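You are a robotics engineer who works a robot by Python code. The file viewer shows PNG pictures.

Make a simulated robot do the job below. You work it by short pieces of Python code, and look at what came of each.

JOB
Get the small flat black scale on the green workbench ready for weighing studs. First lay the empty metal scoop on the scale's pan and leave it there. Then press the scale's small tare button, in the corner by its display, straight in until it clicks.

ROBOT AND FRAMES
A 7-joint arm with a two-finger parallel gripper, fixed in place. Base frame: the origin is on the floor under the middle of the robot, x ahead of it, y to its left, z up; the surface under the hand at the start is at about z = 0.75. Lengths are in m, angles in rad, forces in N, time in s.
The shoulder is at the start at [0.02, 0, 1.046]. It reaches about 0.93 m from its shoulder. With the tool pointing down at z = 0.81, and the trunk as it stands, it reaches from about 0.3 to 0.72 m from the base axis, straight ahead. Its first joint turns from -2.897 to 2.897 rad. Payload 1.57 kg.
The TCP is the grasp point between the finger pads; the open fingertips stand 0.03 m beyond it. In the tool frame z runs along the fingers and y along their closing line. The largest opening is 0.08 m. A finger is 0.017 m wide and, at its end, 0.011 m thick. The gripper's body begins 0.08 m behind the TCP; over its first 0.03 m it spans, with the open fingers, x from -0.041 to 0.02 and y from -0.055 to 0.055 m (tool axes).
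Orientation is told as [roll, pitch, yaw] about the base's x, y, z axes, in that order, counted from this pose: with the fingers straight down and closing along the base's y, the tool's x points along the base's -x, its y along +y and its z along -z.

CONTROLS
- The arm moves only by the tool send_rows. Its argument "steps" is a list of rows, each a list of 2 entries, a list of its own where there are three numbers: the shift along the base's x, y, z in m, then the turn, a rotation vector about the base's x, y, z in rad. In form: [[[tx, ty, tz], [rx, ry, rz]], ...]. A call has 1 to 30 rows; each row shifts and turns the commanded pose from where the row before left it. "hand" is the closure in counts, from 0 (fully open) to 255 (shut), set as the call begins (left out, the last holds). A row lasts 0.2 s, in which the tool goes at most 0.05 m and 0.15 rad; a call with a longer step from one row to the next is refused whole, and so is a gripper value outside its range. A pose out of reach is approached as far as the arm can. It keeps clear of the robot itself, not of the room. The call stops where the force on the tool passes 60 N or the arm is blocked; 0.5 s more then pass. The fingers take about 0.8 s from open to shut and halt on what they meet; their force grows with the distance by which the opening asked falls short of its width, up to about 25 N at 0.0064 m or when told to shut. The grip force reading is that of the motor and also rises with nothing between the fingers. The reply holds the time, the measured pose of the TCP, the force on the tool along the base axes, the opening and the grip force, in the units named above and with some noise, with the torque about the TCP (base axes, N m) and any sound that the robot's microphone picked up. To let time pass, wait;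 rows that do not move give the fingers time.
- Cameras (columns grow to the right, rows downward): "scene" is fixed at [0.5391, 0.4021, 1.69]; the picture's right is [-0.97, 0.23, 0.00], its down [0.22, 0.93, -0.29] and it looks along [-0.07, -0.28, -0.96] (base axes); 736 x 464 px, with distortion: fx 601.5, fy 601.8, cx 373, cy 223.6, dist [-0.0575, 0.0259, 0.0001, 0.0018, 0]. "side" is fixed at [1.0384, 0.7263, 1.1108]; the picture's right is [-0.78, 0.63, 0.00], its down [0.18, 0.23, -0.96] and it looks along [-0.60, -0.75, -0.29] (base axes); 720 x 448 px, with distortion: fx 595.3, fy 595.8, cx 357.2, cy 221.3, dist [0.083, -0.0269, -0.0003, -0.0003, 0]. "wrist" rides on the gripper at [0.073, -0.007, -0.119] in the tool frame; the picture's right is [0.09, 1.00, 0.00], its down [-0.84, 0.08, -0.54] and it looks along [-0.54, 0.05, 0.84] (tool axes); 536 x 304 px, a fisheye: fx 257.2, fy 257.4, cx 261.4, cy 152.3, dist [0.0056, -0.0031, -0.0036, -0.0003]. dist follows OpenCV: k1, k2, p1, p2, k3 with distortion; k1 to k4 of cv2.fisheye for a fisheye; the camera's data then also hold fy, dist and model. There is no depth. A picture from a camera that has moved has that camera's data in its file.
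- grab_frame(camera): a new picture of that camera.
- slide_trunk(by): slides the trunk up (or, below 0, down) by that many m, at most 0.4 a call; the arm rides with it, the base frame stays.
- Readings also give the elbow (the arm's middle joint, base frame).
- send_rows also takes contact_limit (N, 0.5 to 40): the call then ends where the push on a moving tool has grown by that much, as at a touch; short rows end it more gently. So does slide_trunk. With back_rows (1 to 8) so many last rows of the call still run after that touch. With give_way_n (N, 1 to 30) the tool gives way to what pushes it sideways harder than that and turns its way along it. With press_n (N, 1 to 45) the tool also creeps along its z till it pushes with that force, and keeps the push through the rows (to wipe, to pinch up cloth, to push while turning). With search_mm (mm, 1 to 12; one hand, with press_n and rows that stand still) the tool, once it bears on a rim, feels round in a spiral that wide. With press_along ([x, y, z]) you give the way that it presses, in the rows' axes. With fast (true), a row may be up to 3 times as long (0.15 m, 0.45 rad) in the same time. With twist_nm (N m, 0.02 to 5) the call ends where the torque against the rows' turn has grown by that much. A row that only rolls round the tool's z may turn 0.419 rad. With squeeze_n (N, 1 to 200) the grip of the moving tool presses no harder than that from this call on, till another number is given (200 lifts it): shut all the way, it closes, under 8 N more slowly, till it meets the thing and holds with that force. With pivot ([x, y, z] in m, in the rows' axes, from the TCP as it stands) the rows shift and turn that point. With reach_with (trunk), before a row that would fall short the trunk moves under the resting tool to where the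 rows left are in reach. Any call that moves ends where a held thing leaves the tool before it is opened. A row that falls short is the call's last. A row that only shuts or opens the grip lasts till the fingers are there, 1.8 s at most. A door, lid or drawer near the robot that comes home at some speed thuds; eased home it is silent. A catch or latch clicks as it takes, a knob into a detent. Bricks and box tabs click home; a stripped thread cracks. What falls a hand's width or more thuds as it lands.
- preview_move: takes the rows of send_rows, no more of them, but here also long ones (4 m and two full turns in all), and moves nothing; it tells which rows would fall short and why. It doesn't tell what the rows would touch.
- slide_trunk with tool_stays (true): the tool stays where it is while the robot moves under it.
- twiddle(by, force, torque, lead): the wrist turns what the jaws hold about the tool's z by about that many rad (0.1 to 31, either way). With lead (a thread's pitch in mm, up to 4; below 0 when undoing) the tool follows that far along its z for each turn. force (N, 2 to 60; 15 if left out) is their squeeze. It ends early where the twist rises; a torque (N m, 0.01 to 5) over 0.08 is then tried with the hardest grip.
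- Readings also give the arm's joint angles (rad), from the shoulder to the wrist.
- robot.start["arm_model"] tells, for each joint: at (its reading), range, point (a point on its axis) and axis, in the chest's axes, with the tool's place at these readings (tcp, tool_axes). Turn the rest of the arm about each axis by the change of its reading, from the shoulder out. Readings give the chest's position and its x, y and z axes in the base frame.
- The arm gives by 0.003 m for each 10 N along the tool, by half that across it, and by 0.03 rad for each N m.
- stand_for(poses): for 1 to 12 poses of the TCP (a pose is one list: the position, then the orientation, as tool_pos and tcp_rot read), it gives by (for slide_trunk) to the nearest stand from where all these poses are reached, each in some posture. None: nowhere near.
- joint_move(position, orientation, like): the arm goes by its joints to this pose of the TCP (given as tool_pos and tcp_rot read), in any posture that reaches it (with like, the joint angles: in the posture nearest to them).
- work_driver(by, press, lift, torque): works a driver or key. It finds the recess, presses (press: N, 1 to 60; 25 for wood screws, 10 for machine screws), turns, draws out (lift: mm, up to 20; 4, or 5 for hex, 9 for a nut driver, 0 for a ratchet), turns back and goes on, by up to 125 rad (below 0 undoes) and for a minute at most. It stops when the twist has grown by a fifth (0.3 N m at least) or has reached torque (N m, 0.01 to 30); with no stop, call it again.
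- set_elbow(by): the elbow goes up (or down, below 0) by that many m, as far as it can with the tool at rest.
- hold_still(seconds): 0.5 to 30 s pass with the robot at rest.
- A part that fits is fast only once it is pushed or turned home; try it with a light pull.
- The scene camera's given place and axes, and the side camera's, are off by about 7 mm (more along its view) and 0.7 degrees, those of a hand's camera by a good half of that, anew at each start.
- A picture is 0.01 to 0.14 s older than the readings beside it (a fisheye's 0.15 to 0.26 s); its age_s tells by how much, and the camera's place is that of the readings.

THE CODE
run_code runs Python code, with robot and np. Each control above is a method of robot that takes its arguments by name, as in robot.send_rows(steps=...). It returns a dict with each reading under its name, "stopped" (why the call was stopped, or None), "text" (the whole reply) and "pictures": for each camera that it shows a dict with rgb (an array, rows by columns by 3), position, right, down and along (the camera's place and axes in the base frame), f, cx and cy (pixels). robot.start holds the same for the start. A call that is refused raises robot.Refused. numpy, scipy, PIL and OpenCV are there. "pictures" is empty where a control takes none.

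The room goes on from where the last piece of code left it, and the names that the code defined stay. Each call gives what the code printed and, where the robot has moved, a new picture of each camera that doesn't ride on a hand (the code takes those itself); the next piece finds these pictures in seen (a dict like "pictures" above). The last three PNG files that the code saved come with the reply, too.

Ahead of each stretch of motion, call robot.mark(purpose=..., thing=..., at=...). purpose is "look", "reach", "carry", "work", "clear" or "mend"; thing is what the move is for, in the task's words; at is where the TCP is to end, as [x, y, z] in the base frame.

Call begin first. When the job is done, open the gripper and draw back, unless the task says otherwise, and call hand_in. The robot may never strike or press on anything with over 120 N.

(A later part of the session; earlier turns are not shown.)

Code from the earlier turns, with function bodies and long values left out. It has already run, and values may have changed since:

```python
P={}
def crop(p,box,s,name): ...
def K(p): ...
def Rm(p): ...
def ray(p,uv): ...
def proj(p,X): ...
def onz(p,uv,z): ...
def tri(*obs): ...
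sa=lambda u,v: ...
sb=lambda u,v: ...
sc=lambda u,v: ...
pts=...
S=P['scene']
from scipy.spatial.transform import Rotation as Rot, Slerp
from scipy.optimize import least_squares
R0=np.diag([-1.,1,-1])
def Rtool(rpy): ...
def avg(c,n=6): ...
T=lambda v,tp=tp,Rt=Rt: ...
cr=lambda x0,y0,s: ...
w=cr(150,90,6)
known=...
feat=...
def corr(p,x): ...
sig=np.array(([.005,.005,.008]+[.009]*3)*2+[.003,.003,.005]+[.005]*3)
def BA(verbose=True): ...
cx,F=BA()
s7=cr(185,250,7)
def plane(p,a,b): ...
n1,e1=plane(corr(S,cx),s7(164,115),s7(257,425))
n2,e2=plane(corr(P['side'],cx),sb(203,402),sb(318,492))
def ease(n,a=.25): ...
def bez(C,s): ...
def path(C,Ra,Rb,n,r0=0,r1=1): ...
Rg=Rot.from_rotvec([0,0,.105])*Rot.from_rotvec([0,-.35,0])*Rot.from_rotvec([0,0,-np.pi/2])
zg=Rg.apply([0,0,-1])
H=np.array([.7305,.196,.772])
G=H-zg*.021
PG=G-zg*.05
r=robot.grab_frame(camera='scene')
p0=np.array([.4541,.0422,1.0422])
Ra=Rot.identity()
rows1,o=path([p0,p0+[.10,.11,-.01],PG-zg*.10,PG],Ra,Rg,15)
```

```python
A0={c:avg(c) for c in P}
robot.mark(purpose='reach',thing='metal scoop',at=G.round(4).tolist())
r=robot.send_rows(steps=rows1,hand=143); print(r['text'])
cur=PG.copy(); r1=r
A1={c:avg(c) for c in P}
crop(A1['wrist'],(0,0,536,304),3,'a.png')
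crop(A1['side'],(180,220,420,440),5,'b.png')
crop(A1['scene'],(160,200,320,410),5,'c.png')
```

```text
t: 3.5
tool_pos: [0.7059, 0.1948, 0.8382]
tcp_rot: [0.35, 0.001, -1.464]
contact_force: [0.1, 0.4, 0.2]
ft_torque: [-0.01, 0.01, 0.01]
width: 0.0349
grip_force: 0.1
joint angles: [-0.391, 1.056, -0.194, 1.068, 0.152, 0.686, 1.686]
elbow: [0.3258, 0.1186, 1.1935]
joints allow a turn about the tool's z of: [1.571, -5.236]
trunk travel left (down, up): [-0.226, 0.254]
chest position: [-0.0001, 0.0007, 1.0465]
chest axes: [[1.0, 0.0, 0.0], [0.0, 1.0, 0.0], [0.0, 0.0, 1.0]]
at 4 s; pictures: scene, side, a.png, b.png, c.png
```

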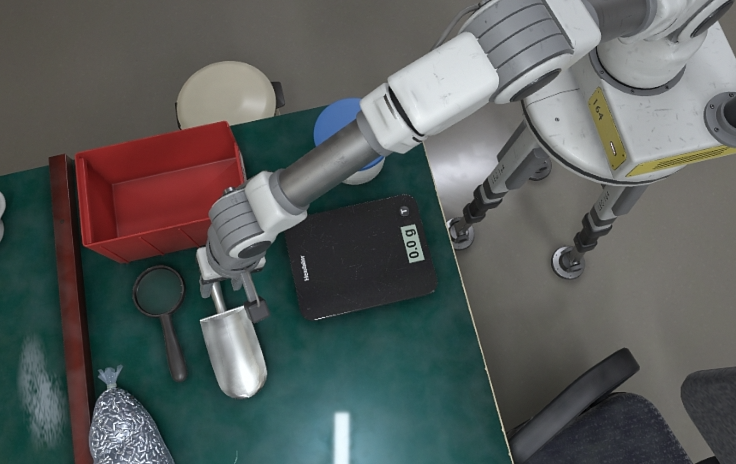

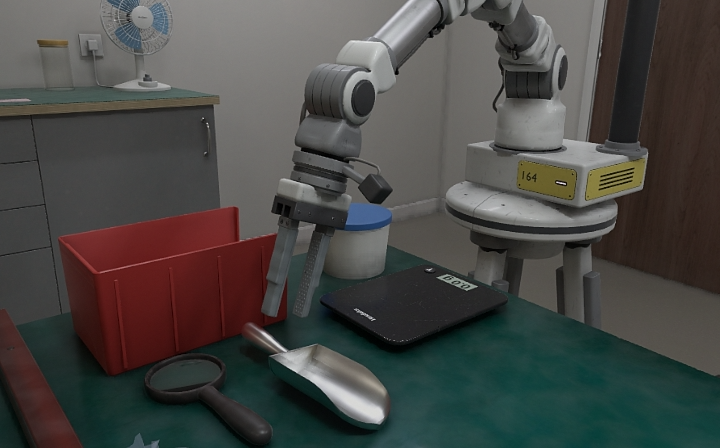

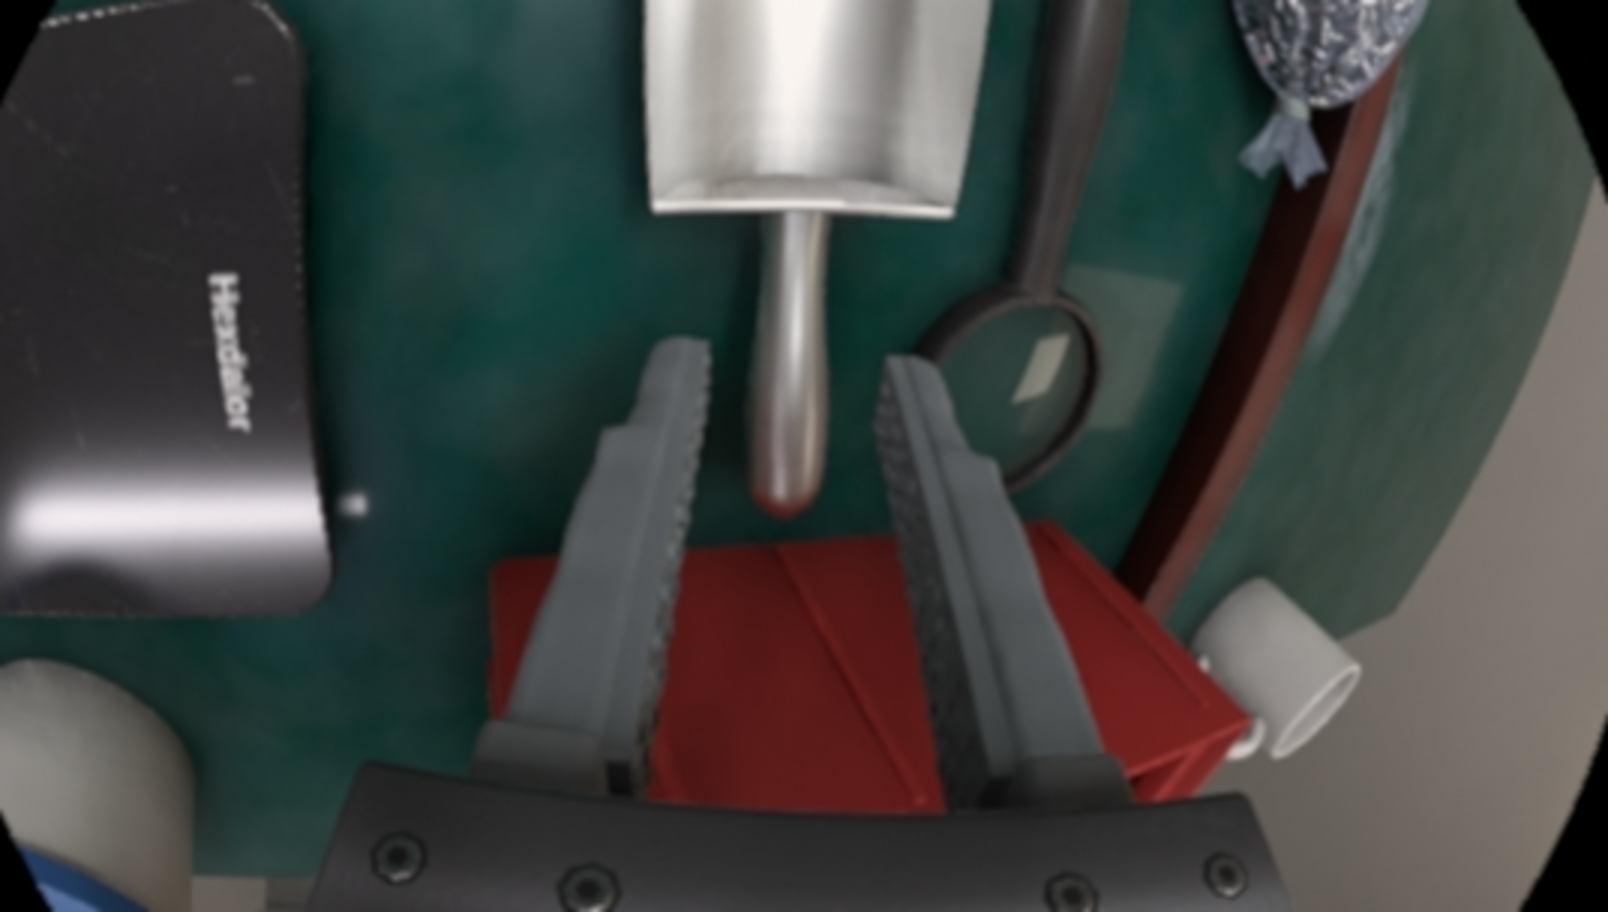

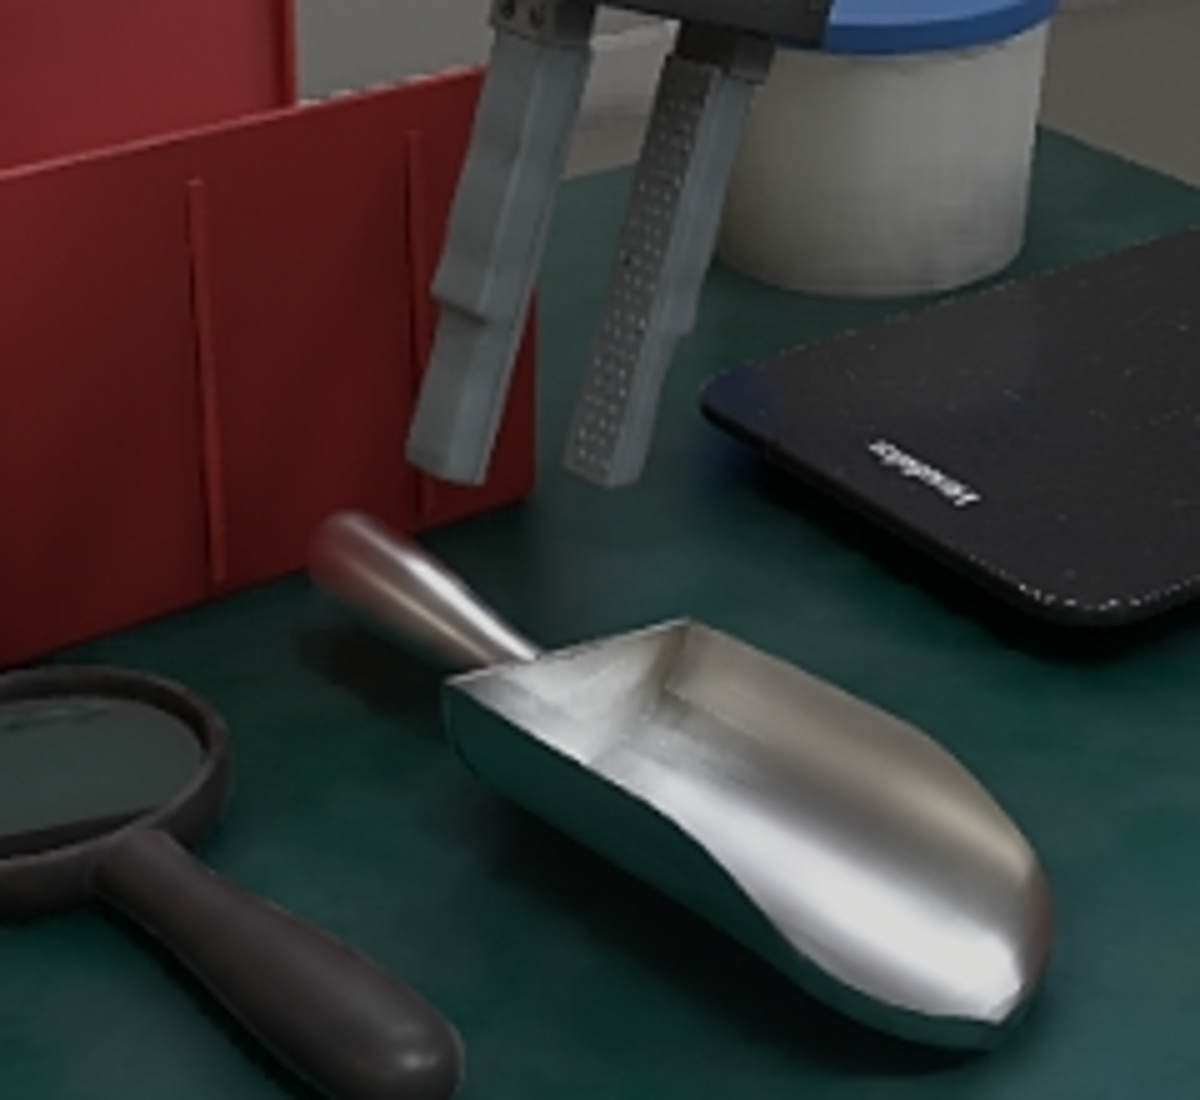

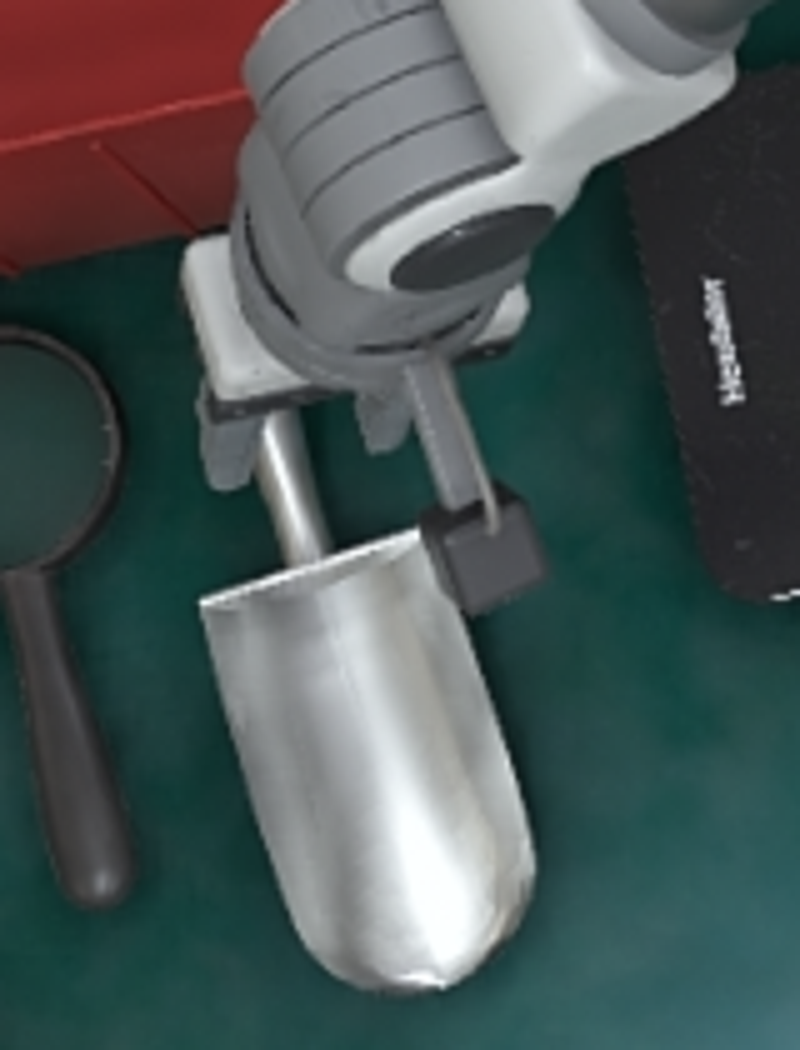

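```python
w3=cr(0,0,3); s5=cr(180,220,5); c5=cr(160,200,5)
tp1=np.array(r1['tool_pos']); Rt1=Rtool(r1['tcp_rot']); T1=lambda v: tp1+Rt1@np.array(v)
h=.0349/2; W1=A1['wrist']
new=[(W1,w3(710,340),T1([.0085,-h,.03]),1.),(W1,w3(886,354),T1([.0085,h,.03]),1.),
(A1['side'],s5(612,490),T1([.0085,-h,.03]),.7),(A1['side'],s5(564,466),T1([-.0085,-h,.03]),.7),(A1['side'],s5(484,485),T1([.0085,h,.03]),.7),
(A1['scene'],c5(229,489),T1([.0085,h+.0055,.03]),.8),(A1['scene'],c5(385,452),T1([.0085,-h-.0055,.03]),.8)]
for p,uv,X,s in new: print(p['name'],np.round(uv,1),proj(corr(p,cx),X).round(1))
known+=new
feat['backL'].append((W1,w3(953,216),1));feat['backR'].append((W1,w3(653,211),1))
feat['logoH'].append((W1,w3(223,276),1.5));feat['logoR'].append((W1,w3(241,430),1.5))
cx,F=BA()
pl=[plane(corr(S,cx),s7(164,115),s7(257,425)),plane(corr(P['side'],cx),sb(203,402),sb(318,492)),plane(corr(W1,cx),w3(796,230),w3(787,460))]
for y in (.15,.18,.196,.2,.22):
    X=np.linalg.lstsq([n for n,e in pl]+[[0,10,0]],[e for n,e in pl]+[10*y],rcond=None)[0]
    print(X.round(4),[round(n@X-e,4) for n,e in pl],((X-tp1)@Rt1).round(4))
print('bin foot',tri((corr(W1,cx),w3(492,565)),(corr(A1['side'],cx),s5(536,495)),(corr(S,cx),sa(543,251))))
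```

```text
wrist [236.3 113. ] [[233.8 112.7]]
wrist [295.  117.7] [[291.1 117.5]]
side [302.  317.6] [[302.4 318.7]]
side [292.4 312.8] [[293. 314.]]
side [276.4 316.6] [[279.  318.2]]
scene [205.4 297.4] [[206.6 299.2]]
scene [236.6 290. ] [[236.9 291.6]]
rms 0.6087460586233752 max 2.3307970800359663
[[ 0.005   0.0019 -0.0077  0.001   0.004  -0.0072]
 [ 0.0022  0.001   0.0008  0.0007 -0.0024 -0.0082]
 [-0.0036 -0.0036  0.0037  0.0016  0.0048 -0.0014]]
T [0.4139 0.1252 0.7698] [0.0011 0.0011 0.0013]
d1 [0.4253 0.1504 0.7672] [0.001  0.0011 0.0013]
d2 [0.402  0.1498 0.7675] [0.0011 0.0011 0.0013]
d3 [0.4012 0.2117 0.7681] [0.0011 0.0011 0.0013]
d4 [0.4249 0.2127 0.7678] [0.0011 0.0011 0.0013]
backL [0.7587 0.2315 0.7895] [0.0006 0.0007 0.0008]
backR [0.6902 0.2212 0.7756] [0.0006 0.0007 0.0009]
tip [0.7124 0.3562 0.7564] [0.0009 0.001  0.0012]
logoH [0.5894 0.2025 0.7672] [0.0009 0.001  0.0012]
logoR [0.5891 0.1625 0.7684] [0.0008 0.0009 0.0011]
b1 [ 0.8858 -0.0409  0.8737] [0.0016 0.0031 0.0025]
b2 [0.8853 0.1062 0.8733] [0.0015 0.0026 0.0021]
b3 [0.6548 0.1052 0.8742] [0.0015 0.0017 0.0018]
tub [0.4689 0.0067 0.8419] [0.0018 0.002  0.0027]
[0.7362 0.15   0.7783] [np.float64(0.0006), np.float64(-0.0001), np.float64(0.0005)] [-0.0478  0.0032  0.0649]
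[0.7328 0.18   0.774 ] [np.float64(0.0004), np.float64(-0.0001), np.float64(0.0004)] [-0.0176  0.0016  0.0689]
[0.731  0.196  0.7717] [np.float64(0.0003), np.float64(-0.0001), np.float64(0.0003)] [-0.0015  0.0007  0.0711]
[0.7305 0.2    0.7711] [np.float64(0.0003), np.float64(-0.0001), np.float64(0.0002)] [0.0025 0.0005 0.0716]
[0.7283 0.22   0.7682] [np.float64(0.0001), np.float64(-0.0), np.float64(0.0001)] [ 0.0226 -0.0006  0.0743]
bin foot (array([0.657 , 0.1021, 0.7507]), [0.0006, 0.0003, 0.0004])
at 4 s; pictures: none, as the robot has not moved
```

```python
d=Rt1@np.array([.0035,.0005,.0505]); G=tp1+d
Rg2=Rot.from_rotvec(-.045*zg)*Rg
rows,o=path([cur,cur+d],Rg,Rg2,6)
print(robot.preview_move(steps=rows)['text'])
robot.mark(purpose='reach',thing='metal scoop',at=G.round(4).tolist())
r=robot.send_rows(steps=rows); print(r['text']); cur=cur+d
if np.linalg.norm(r['contact_force'])<2 and np.linalg.norm(np.array(r['tool_pos'])-G)<.003:
    r=robot.send_rows(steps=[[[0,0,0],[0,0,0]]],hand=255); print(r['text'])
r2=r
A2={c:avg(c,3) for c in P}
crop(A2['wrist'],(0,0,536,304),3,'a.png')
crop(A2['side'],(180,220,420,440),5,'b.png')
```

```text
max step 0.0101 0.009
every row is in reach
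t: 5.1
tool_pos: [0.7226, 0.199, 0.79]
tcp_rot: [0.35, -0.012, -1.425]
contact_force: [-0.9, -0.1, 0.0]
ft_torque: [-0.01, -0.01, 0.0]
width: 0.0349
grip_force: 0.1
joint angles: [-0.374, 1.19, -0.183, 0.934, 0.148, 0.684, 1.658]
elbow: [0.3447, 0.1187, 1.1471]
joints allow a turn about the tool's z of: [1.571, -5.236]
trunk travel left (down, up): [-0.226, 0.254]
chest position: [0.0, 0.0007, 1.0465]
chest axes: [[1.0, 0.0, -0.0001], [0.0, 1.0, 0.0], [0.0001, 0.0, 1.0]]
t: 5.6
tool_pos: [0.7226, 0.1992, 0.7906]
tcp_rot: [0.35, -0.012, -1.425]
contact_force: [0.1, -0.8, 0.8]
mean force: [0.19, 0.04, -0.03]
ft_torque: [-0.01, -0.01, -0.01]
width: 0.017
grip_force: 24.6
joint angles: [-0.374, 1.192, -0.183, 0.93, 0.148, 0.686, 1.66]
elbow: [0.3447, 0.1187, 1.1471]
joints allow a turn about the tool's z of: [1.571, -5.236]
trunk travel left (down, up): [-0.226, 0.254]
chest position: [-0.0001, 0.0007, 1.0465]
chest axes: [[1.0, 0.0, 0.0], [0.0, 1.0, 0.0], [0.0, 0.0, 1.0]]
at 6 s; pictures: scene, side, a.png, b.png
```

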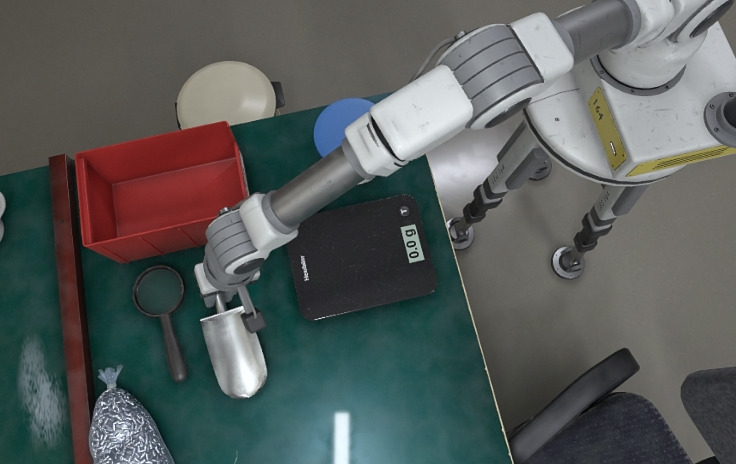

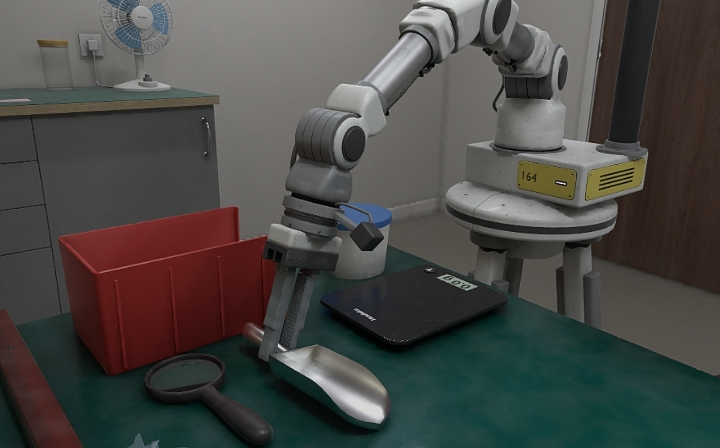

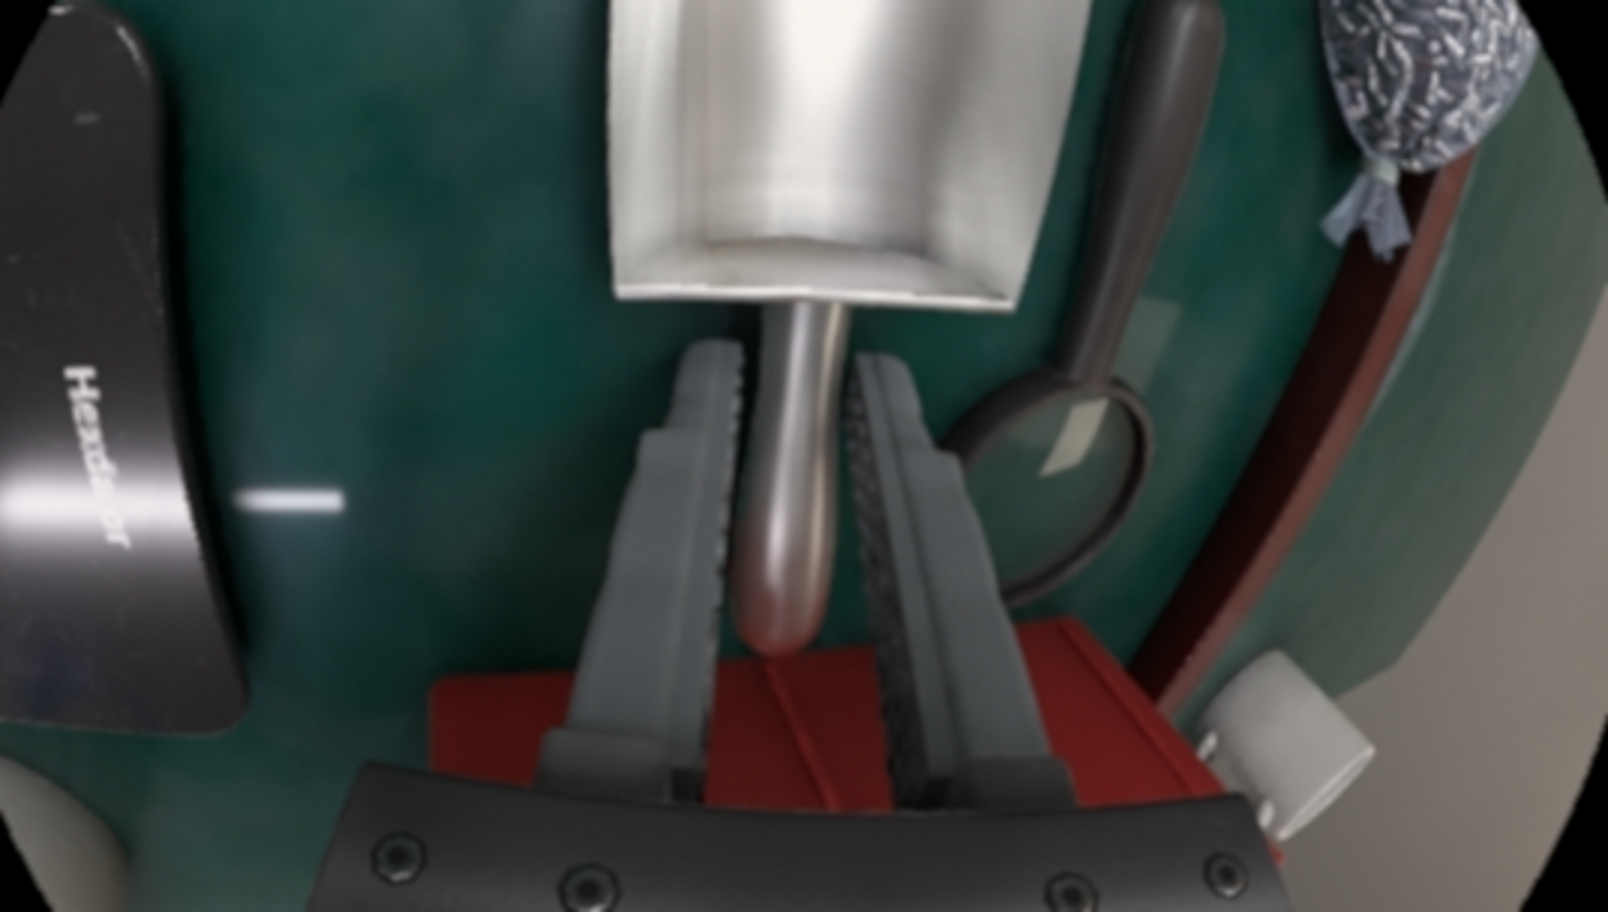

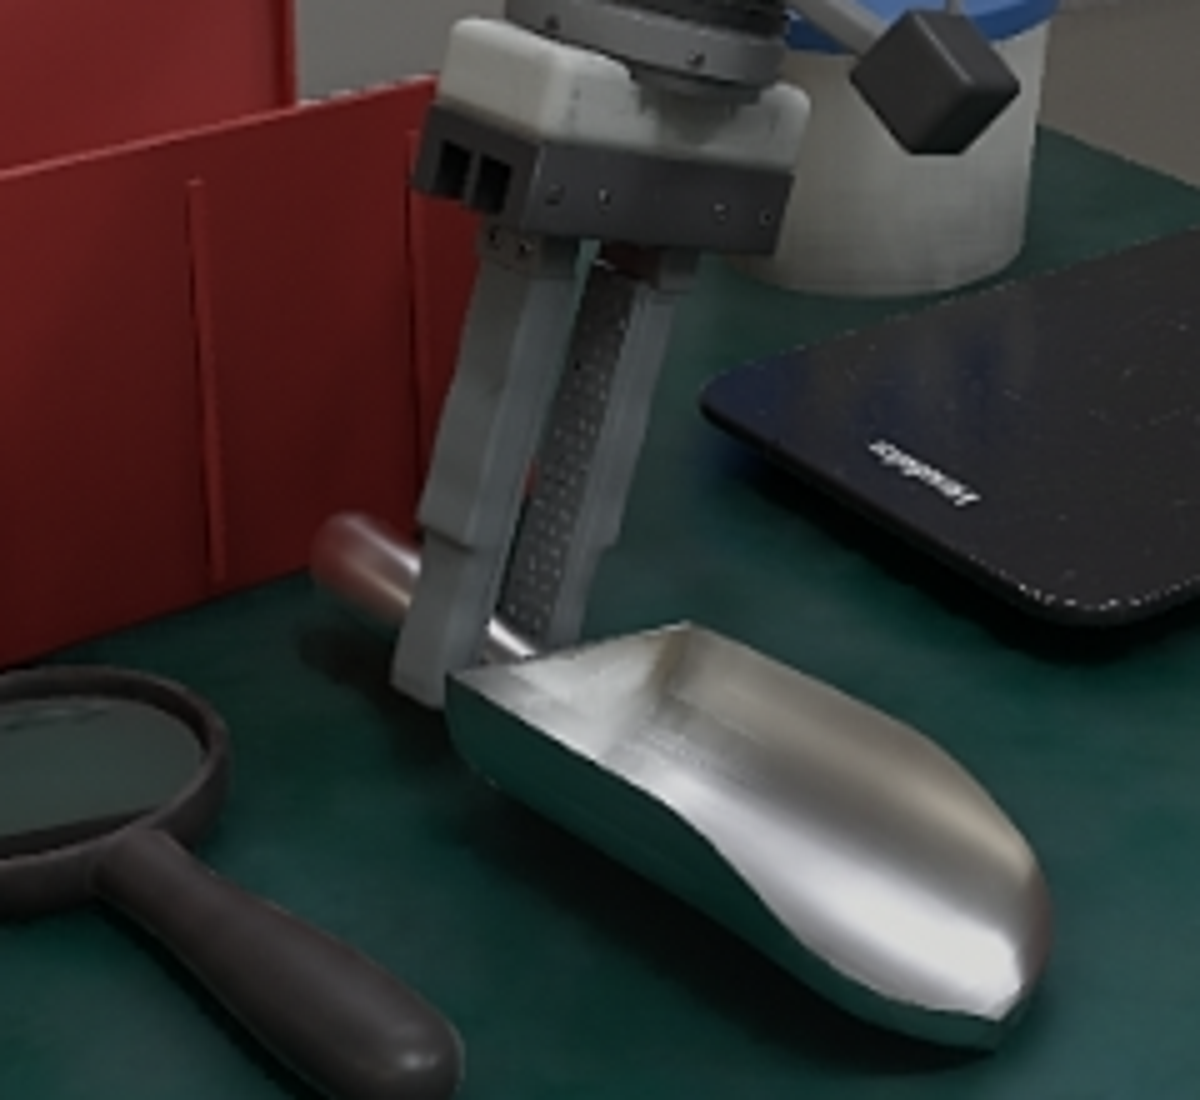

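```python
Sc=corr(S,cx)
for n,uv in dict(c1=(650,200),c2=(1175,88),c3=(1283,482),c4=(730,610)).items(): print(n,onz(Sc,sa(*uv),0.768).round(3))
tp2=np.array(r2['tool_pos'])
body={'hend':np.array([.737,.143,.779]),'bL':F['backL'],'bR':F['backR'],'tip':F['tip'],'back':np.array([.728,.225,.765])}
turn=Rot.from_rotvec([0,0,.62])*Rot.from_rotvec(.03*np.array([-.13,.99,0]))
dest=np.array([.543,.151,.765+.018])-turn.apply(body['back']-tp2)
print('dest',dest)
for k,v in body.items(): print(k,(dest+turn.apply(v-tp2)).round(3))
above=dest+[0,0,.015]
Rp=turn*Rg2
rows2,o=path([tp2,tp2+[-.01,0,.085],above+[.01,.06,.05],above],Rg2,Rp,15,r0=.2,r1=.97)
q=Rot.identity()
for rw,p in zip(rows2,o):
    q=Rot.from_rotvec(rw[1])*q; e=p+q.apply(body['hend']-tp2); b=p+q.apply(body['bR']-tp2)
    print(p.round(3),'handle-bin',round(np.hypot(max(0,.653-e[0]),max(0,e[1]-.107))-.011,3),'bR',b.round(3))
print(robot.preview_move(steps=rows2)['text'])
```

```text
c1 [0.609 0.097 0.768]
c2 [0.39  0.097 0.768]
c3 [0.389 0.265 0.768]
c4 [0.609 0.266 0.768]
dest [0.55415934 0.12738996 0.80884948]
hend [0.598 0.09  0.797]
bL [0.565 0.175 0.807]
bR [0.515 0.126 0.795]
tip [0.454 0.249 0.774]
back [0.543 0.151 0.783]
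max step 0.019 0.065
[0.722 0.199 0.795] handle-bin 0.025 bR [0.69  0.221 0.78 ]
[0.719 0.199 0.805] handle-bin 0.025 bR [0.687 0.221 0.79 ]
[0.712 0.198 0.82 ] handle-bin 0.024 bR [0.679 0.22  0.805]
[0.699 0.197 0.834] handle-bin 0.023 bR [0.667 0.219 0.819]
[0.684 0.195 0.845] handle-bin 0.022 bR [0.65  0.214 0.83 ]
[0.666 0.192 0.852] handle-bin 0.02 bR [0.631 0.209 0.837]
[0.648 0.188 0.856] handle-bin 0.018 bR [0.612 0.203 0.842]
[0.63  0.183 0.858] handle-bin 0.015 bR [0.593 0.196 0.844]
[0.612 0.178 0.858] handle-bin 0.013 bR [0.574 0.187 0.843]
[0.595 0.17  0.855] handle-bin 0.018 bR [0.556 0.177 0.841]
[0.579 0.161 0.85 ] handle-bin 0.026 bR [0.54  0.166 0.836]
[0.566 0.15  0.842] handle-bin 0.035 bR [0.526 0.152 0.828]
[0.558 0.139 0.833] handle-bin 0.041 bR [0.518 0.139 0.819]
[0.555 0.13  0.826] handle-bin 0.043 bR [0.515 0.129 0.812]
[0.554 0.127 0.824] handle-bin 0.044 bR [0.515 0.126 0.81 ]
every row is in reach
at 6 s; pictures: scene, side
```

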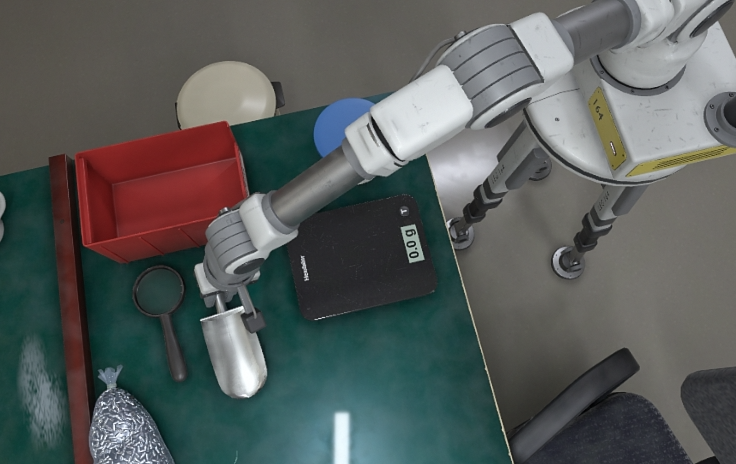

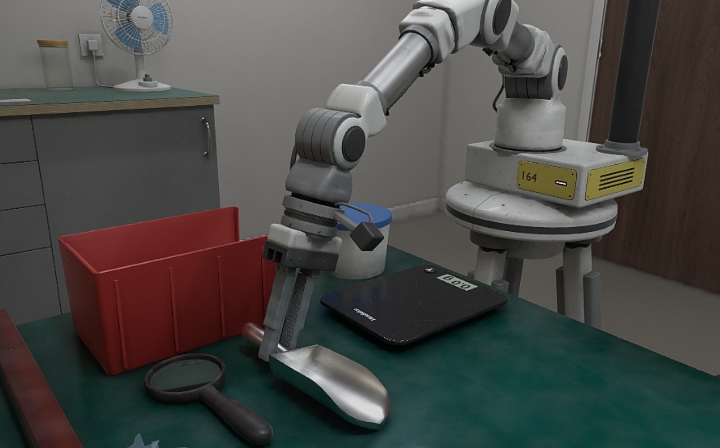

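```python
dest=dest+[.003,.004,0]; above=dest+[0,0,.016]
rows2,o=path([tp2,tp2+[-.01,.008,.08],above+[.0,.075,.05],above],Rg2,Rp,15,r0=.25,r1=1)
pv=robot.preview_move(steps=rows2)['text']; print(pv)
if 'every row' in pv:
    robot.mark(purpose='carry',thing='metal scoop',at=dest.round(4).tolist())
    r=robot.send_rows(steps=rows2); print(r['text']); r3=r
    A3={c:avg(c,3) for c in P}
    crop(A3['wrist'],(0,0,536,304),3,'a.png')
    crop(A3['side'],(290,200,530,370),5,'b.png')
    crop(A3['scene'],(260,160,460,340),5,'c.png')
```

```text
max step 0.0192 0.067
every row is in reach
t: 9.0
tool_pos: [0.5583, 0.1325, 0.8257]
tcp_rot: [0.32, -0.011, -0.803]
contact_force: [0.0, 0.6, -1.2]
ft_torque: [0.06, 0.03, -0.03]
width: 0.0168
grip_force: 24.9
joint angles: [-0.009, 0.735, 0.218, 1.785, 0.082, 0.367, 0.881]
elbow: [0.2845, 0.0099, 1.2892]
joints allow a turn about the tool's z of: [2.967, -4.887]
trunk travel left (down, up): [-0.226, 0.254]
chest position: [-0.0001, 0.0007, 1.0465]
chest axes: [[1.0, 0.0, 0.0], [0.0, 1.0, 0.0], [0.0, 0.0, 1.0]]
at 9 s; pictures: scene, side, a.png, b.png, c.png
```

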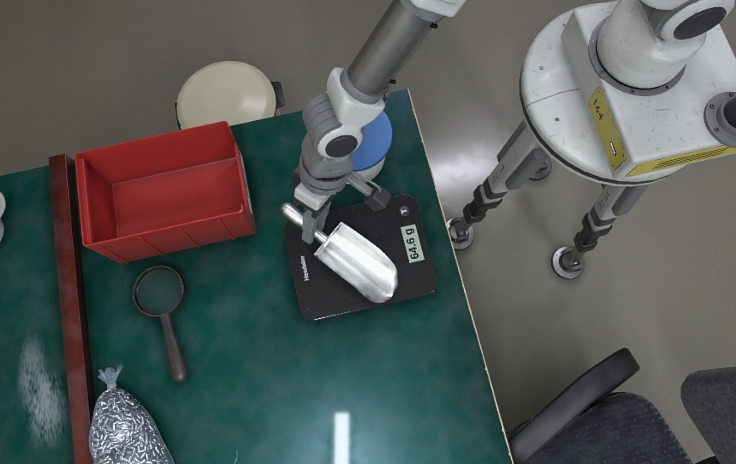

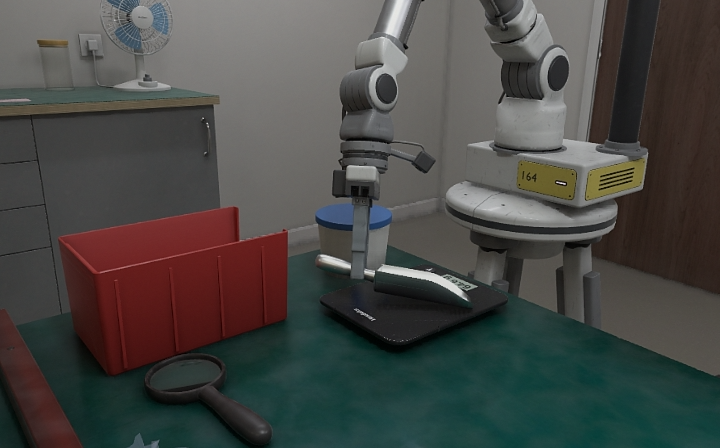

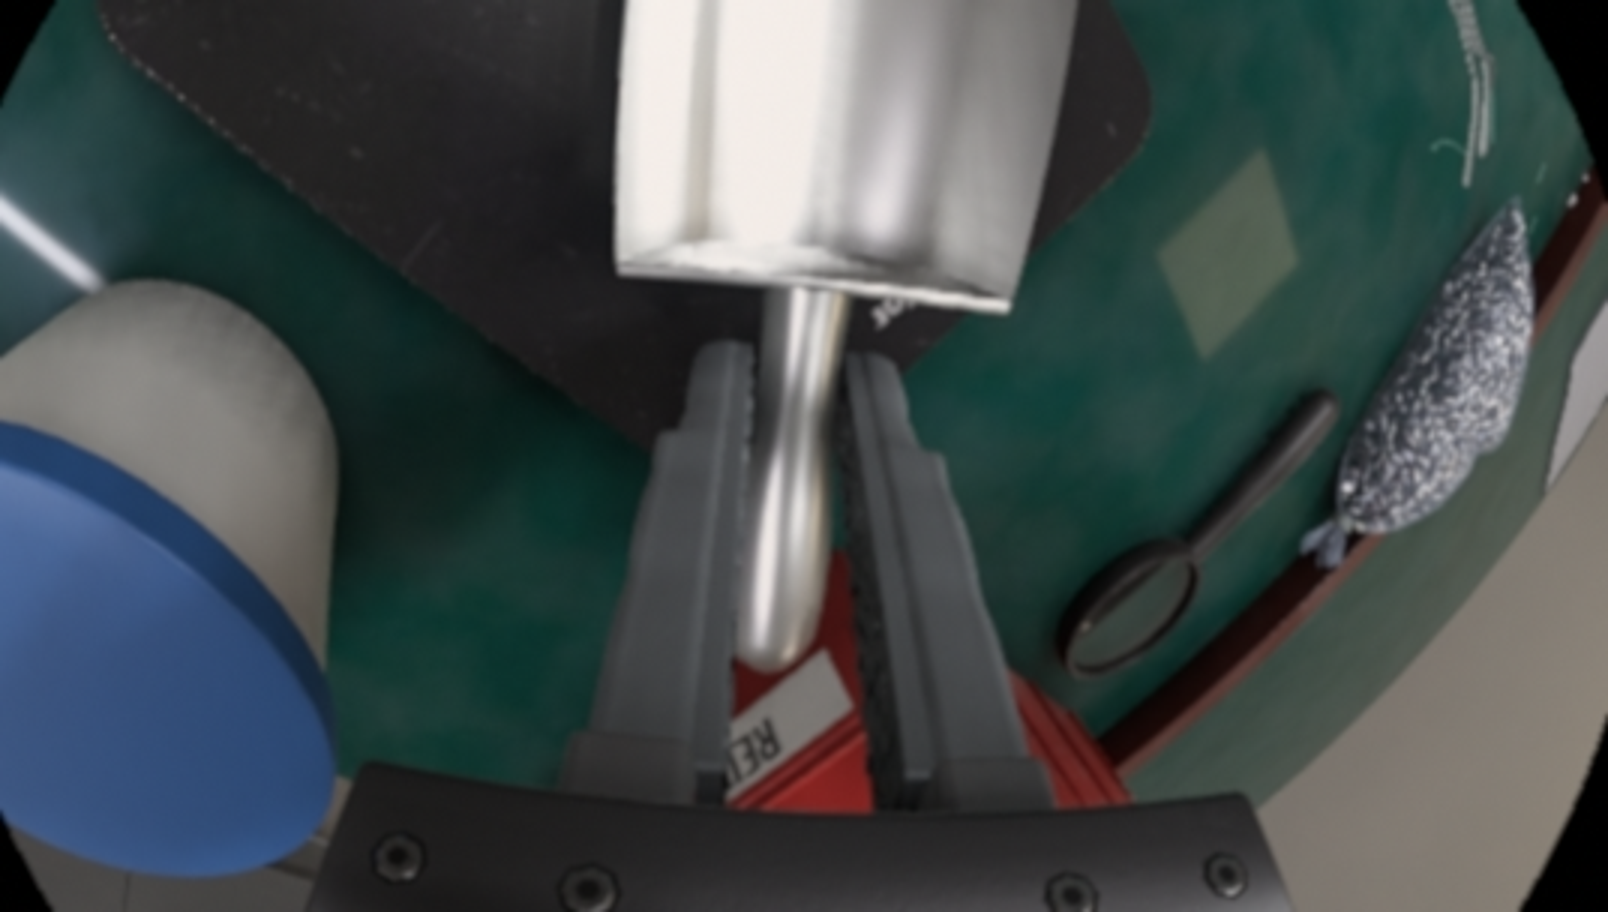

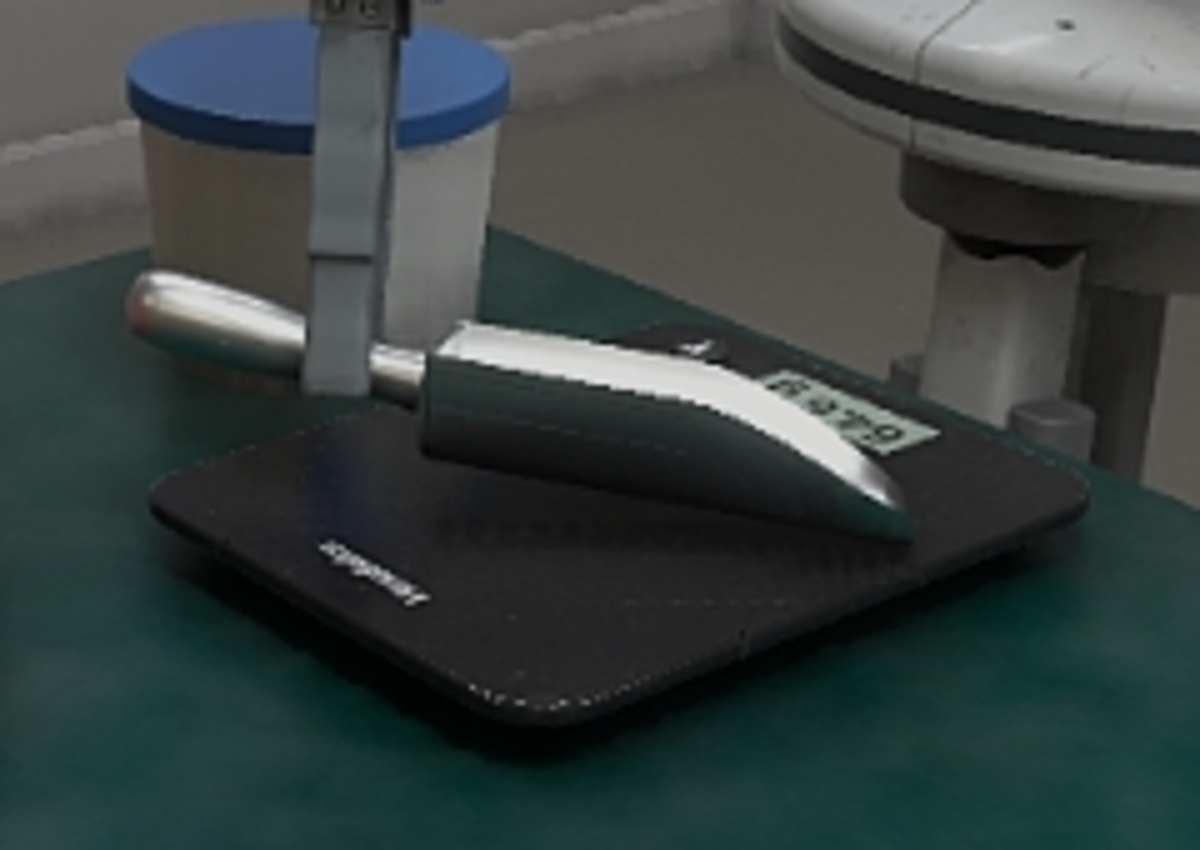

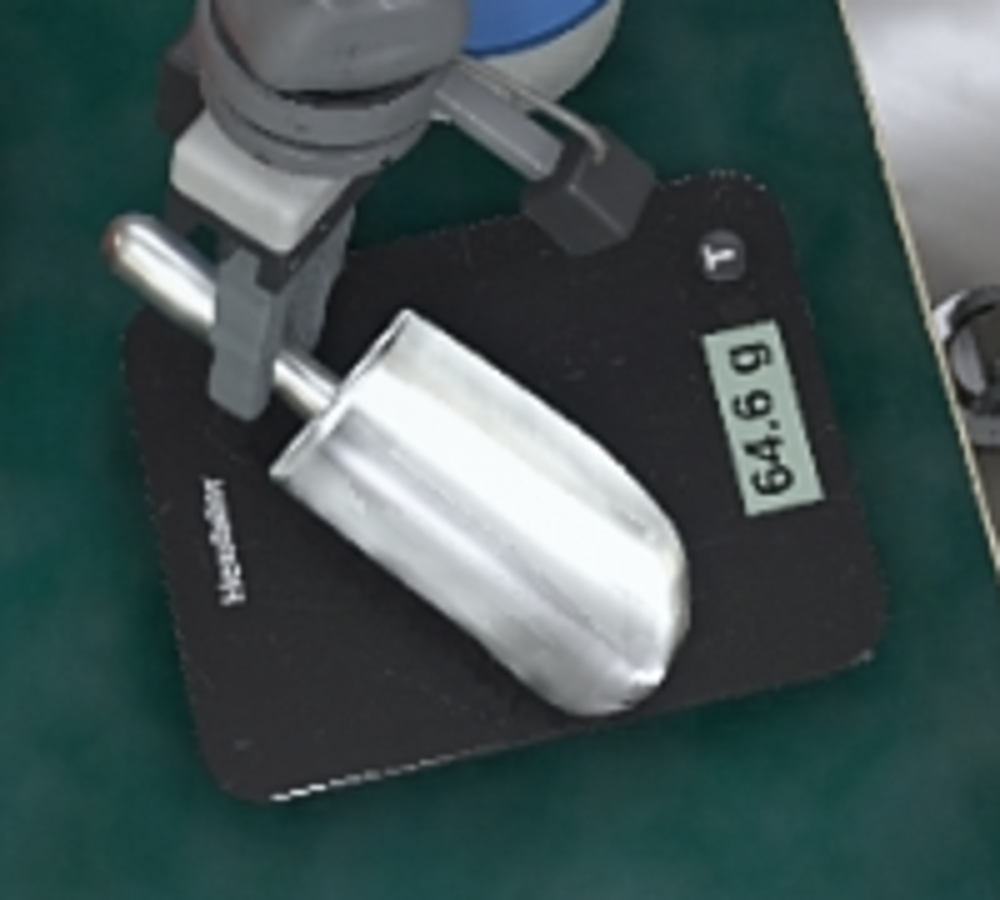

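```python
tp3=np.array(r3['tool_pos']); e=np.array([tp3[0]+.001,tp3[1]-.004,.8075])
rows,o=path([tp3,e],Rp,Rp,7)
robot.mark(purpose='carry',thing='metal scoop',at=e.round(4).tolist())
r=robot.send_rows(steps=rows,contact_limit=4); print(r['stopped'],r['text']); r4=r
A4={c:avg(c,3) for c in P}
crop(A4['wrist'],(0,0,536,304),2,'a.png')
crop(A4['side'],(290,200,530,370),5,'b.png')
crop(A4['scene'],(260,160,460,340),5,'c.png')
```

```text
max step 0.0032 0.0
None t: 10.9
tool_pos: [0.5603, 0.1263, 0.809]
tcp_rot: [0.322, -0.011, -0.803]
contact_force: [-0.4, 0.1, 1.9]
ft_torque: [0.1, 0.04, 0.01]
width: 0.0167
grip_force: 24.9
joint angles: [0.003, 0.777, 0.22, 1.777, 0.08, 0.333, 0.864]
elbow: [0.2965, 0.0054, 1.2791]
joints allow a turn about the tool's z of: [2.967, -4.887]
trunk travel left (down, up): [-0.226, 0.254]
chest position: [-0.0002, 0.0007, 1.0466]
chest axes: [[1.0, 0.0, 0.0001], [0.0, 1.0, 0.0], [-0.0001, 0.0, 1.0]]
at 11 s; pictures: scene, side, a.png, b.png, c.png
```

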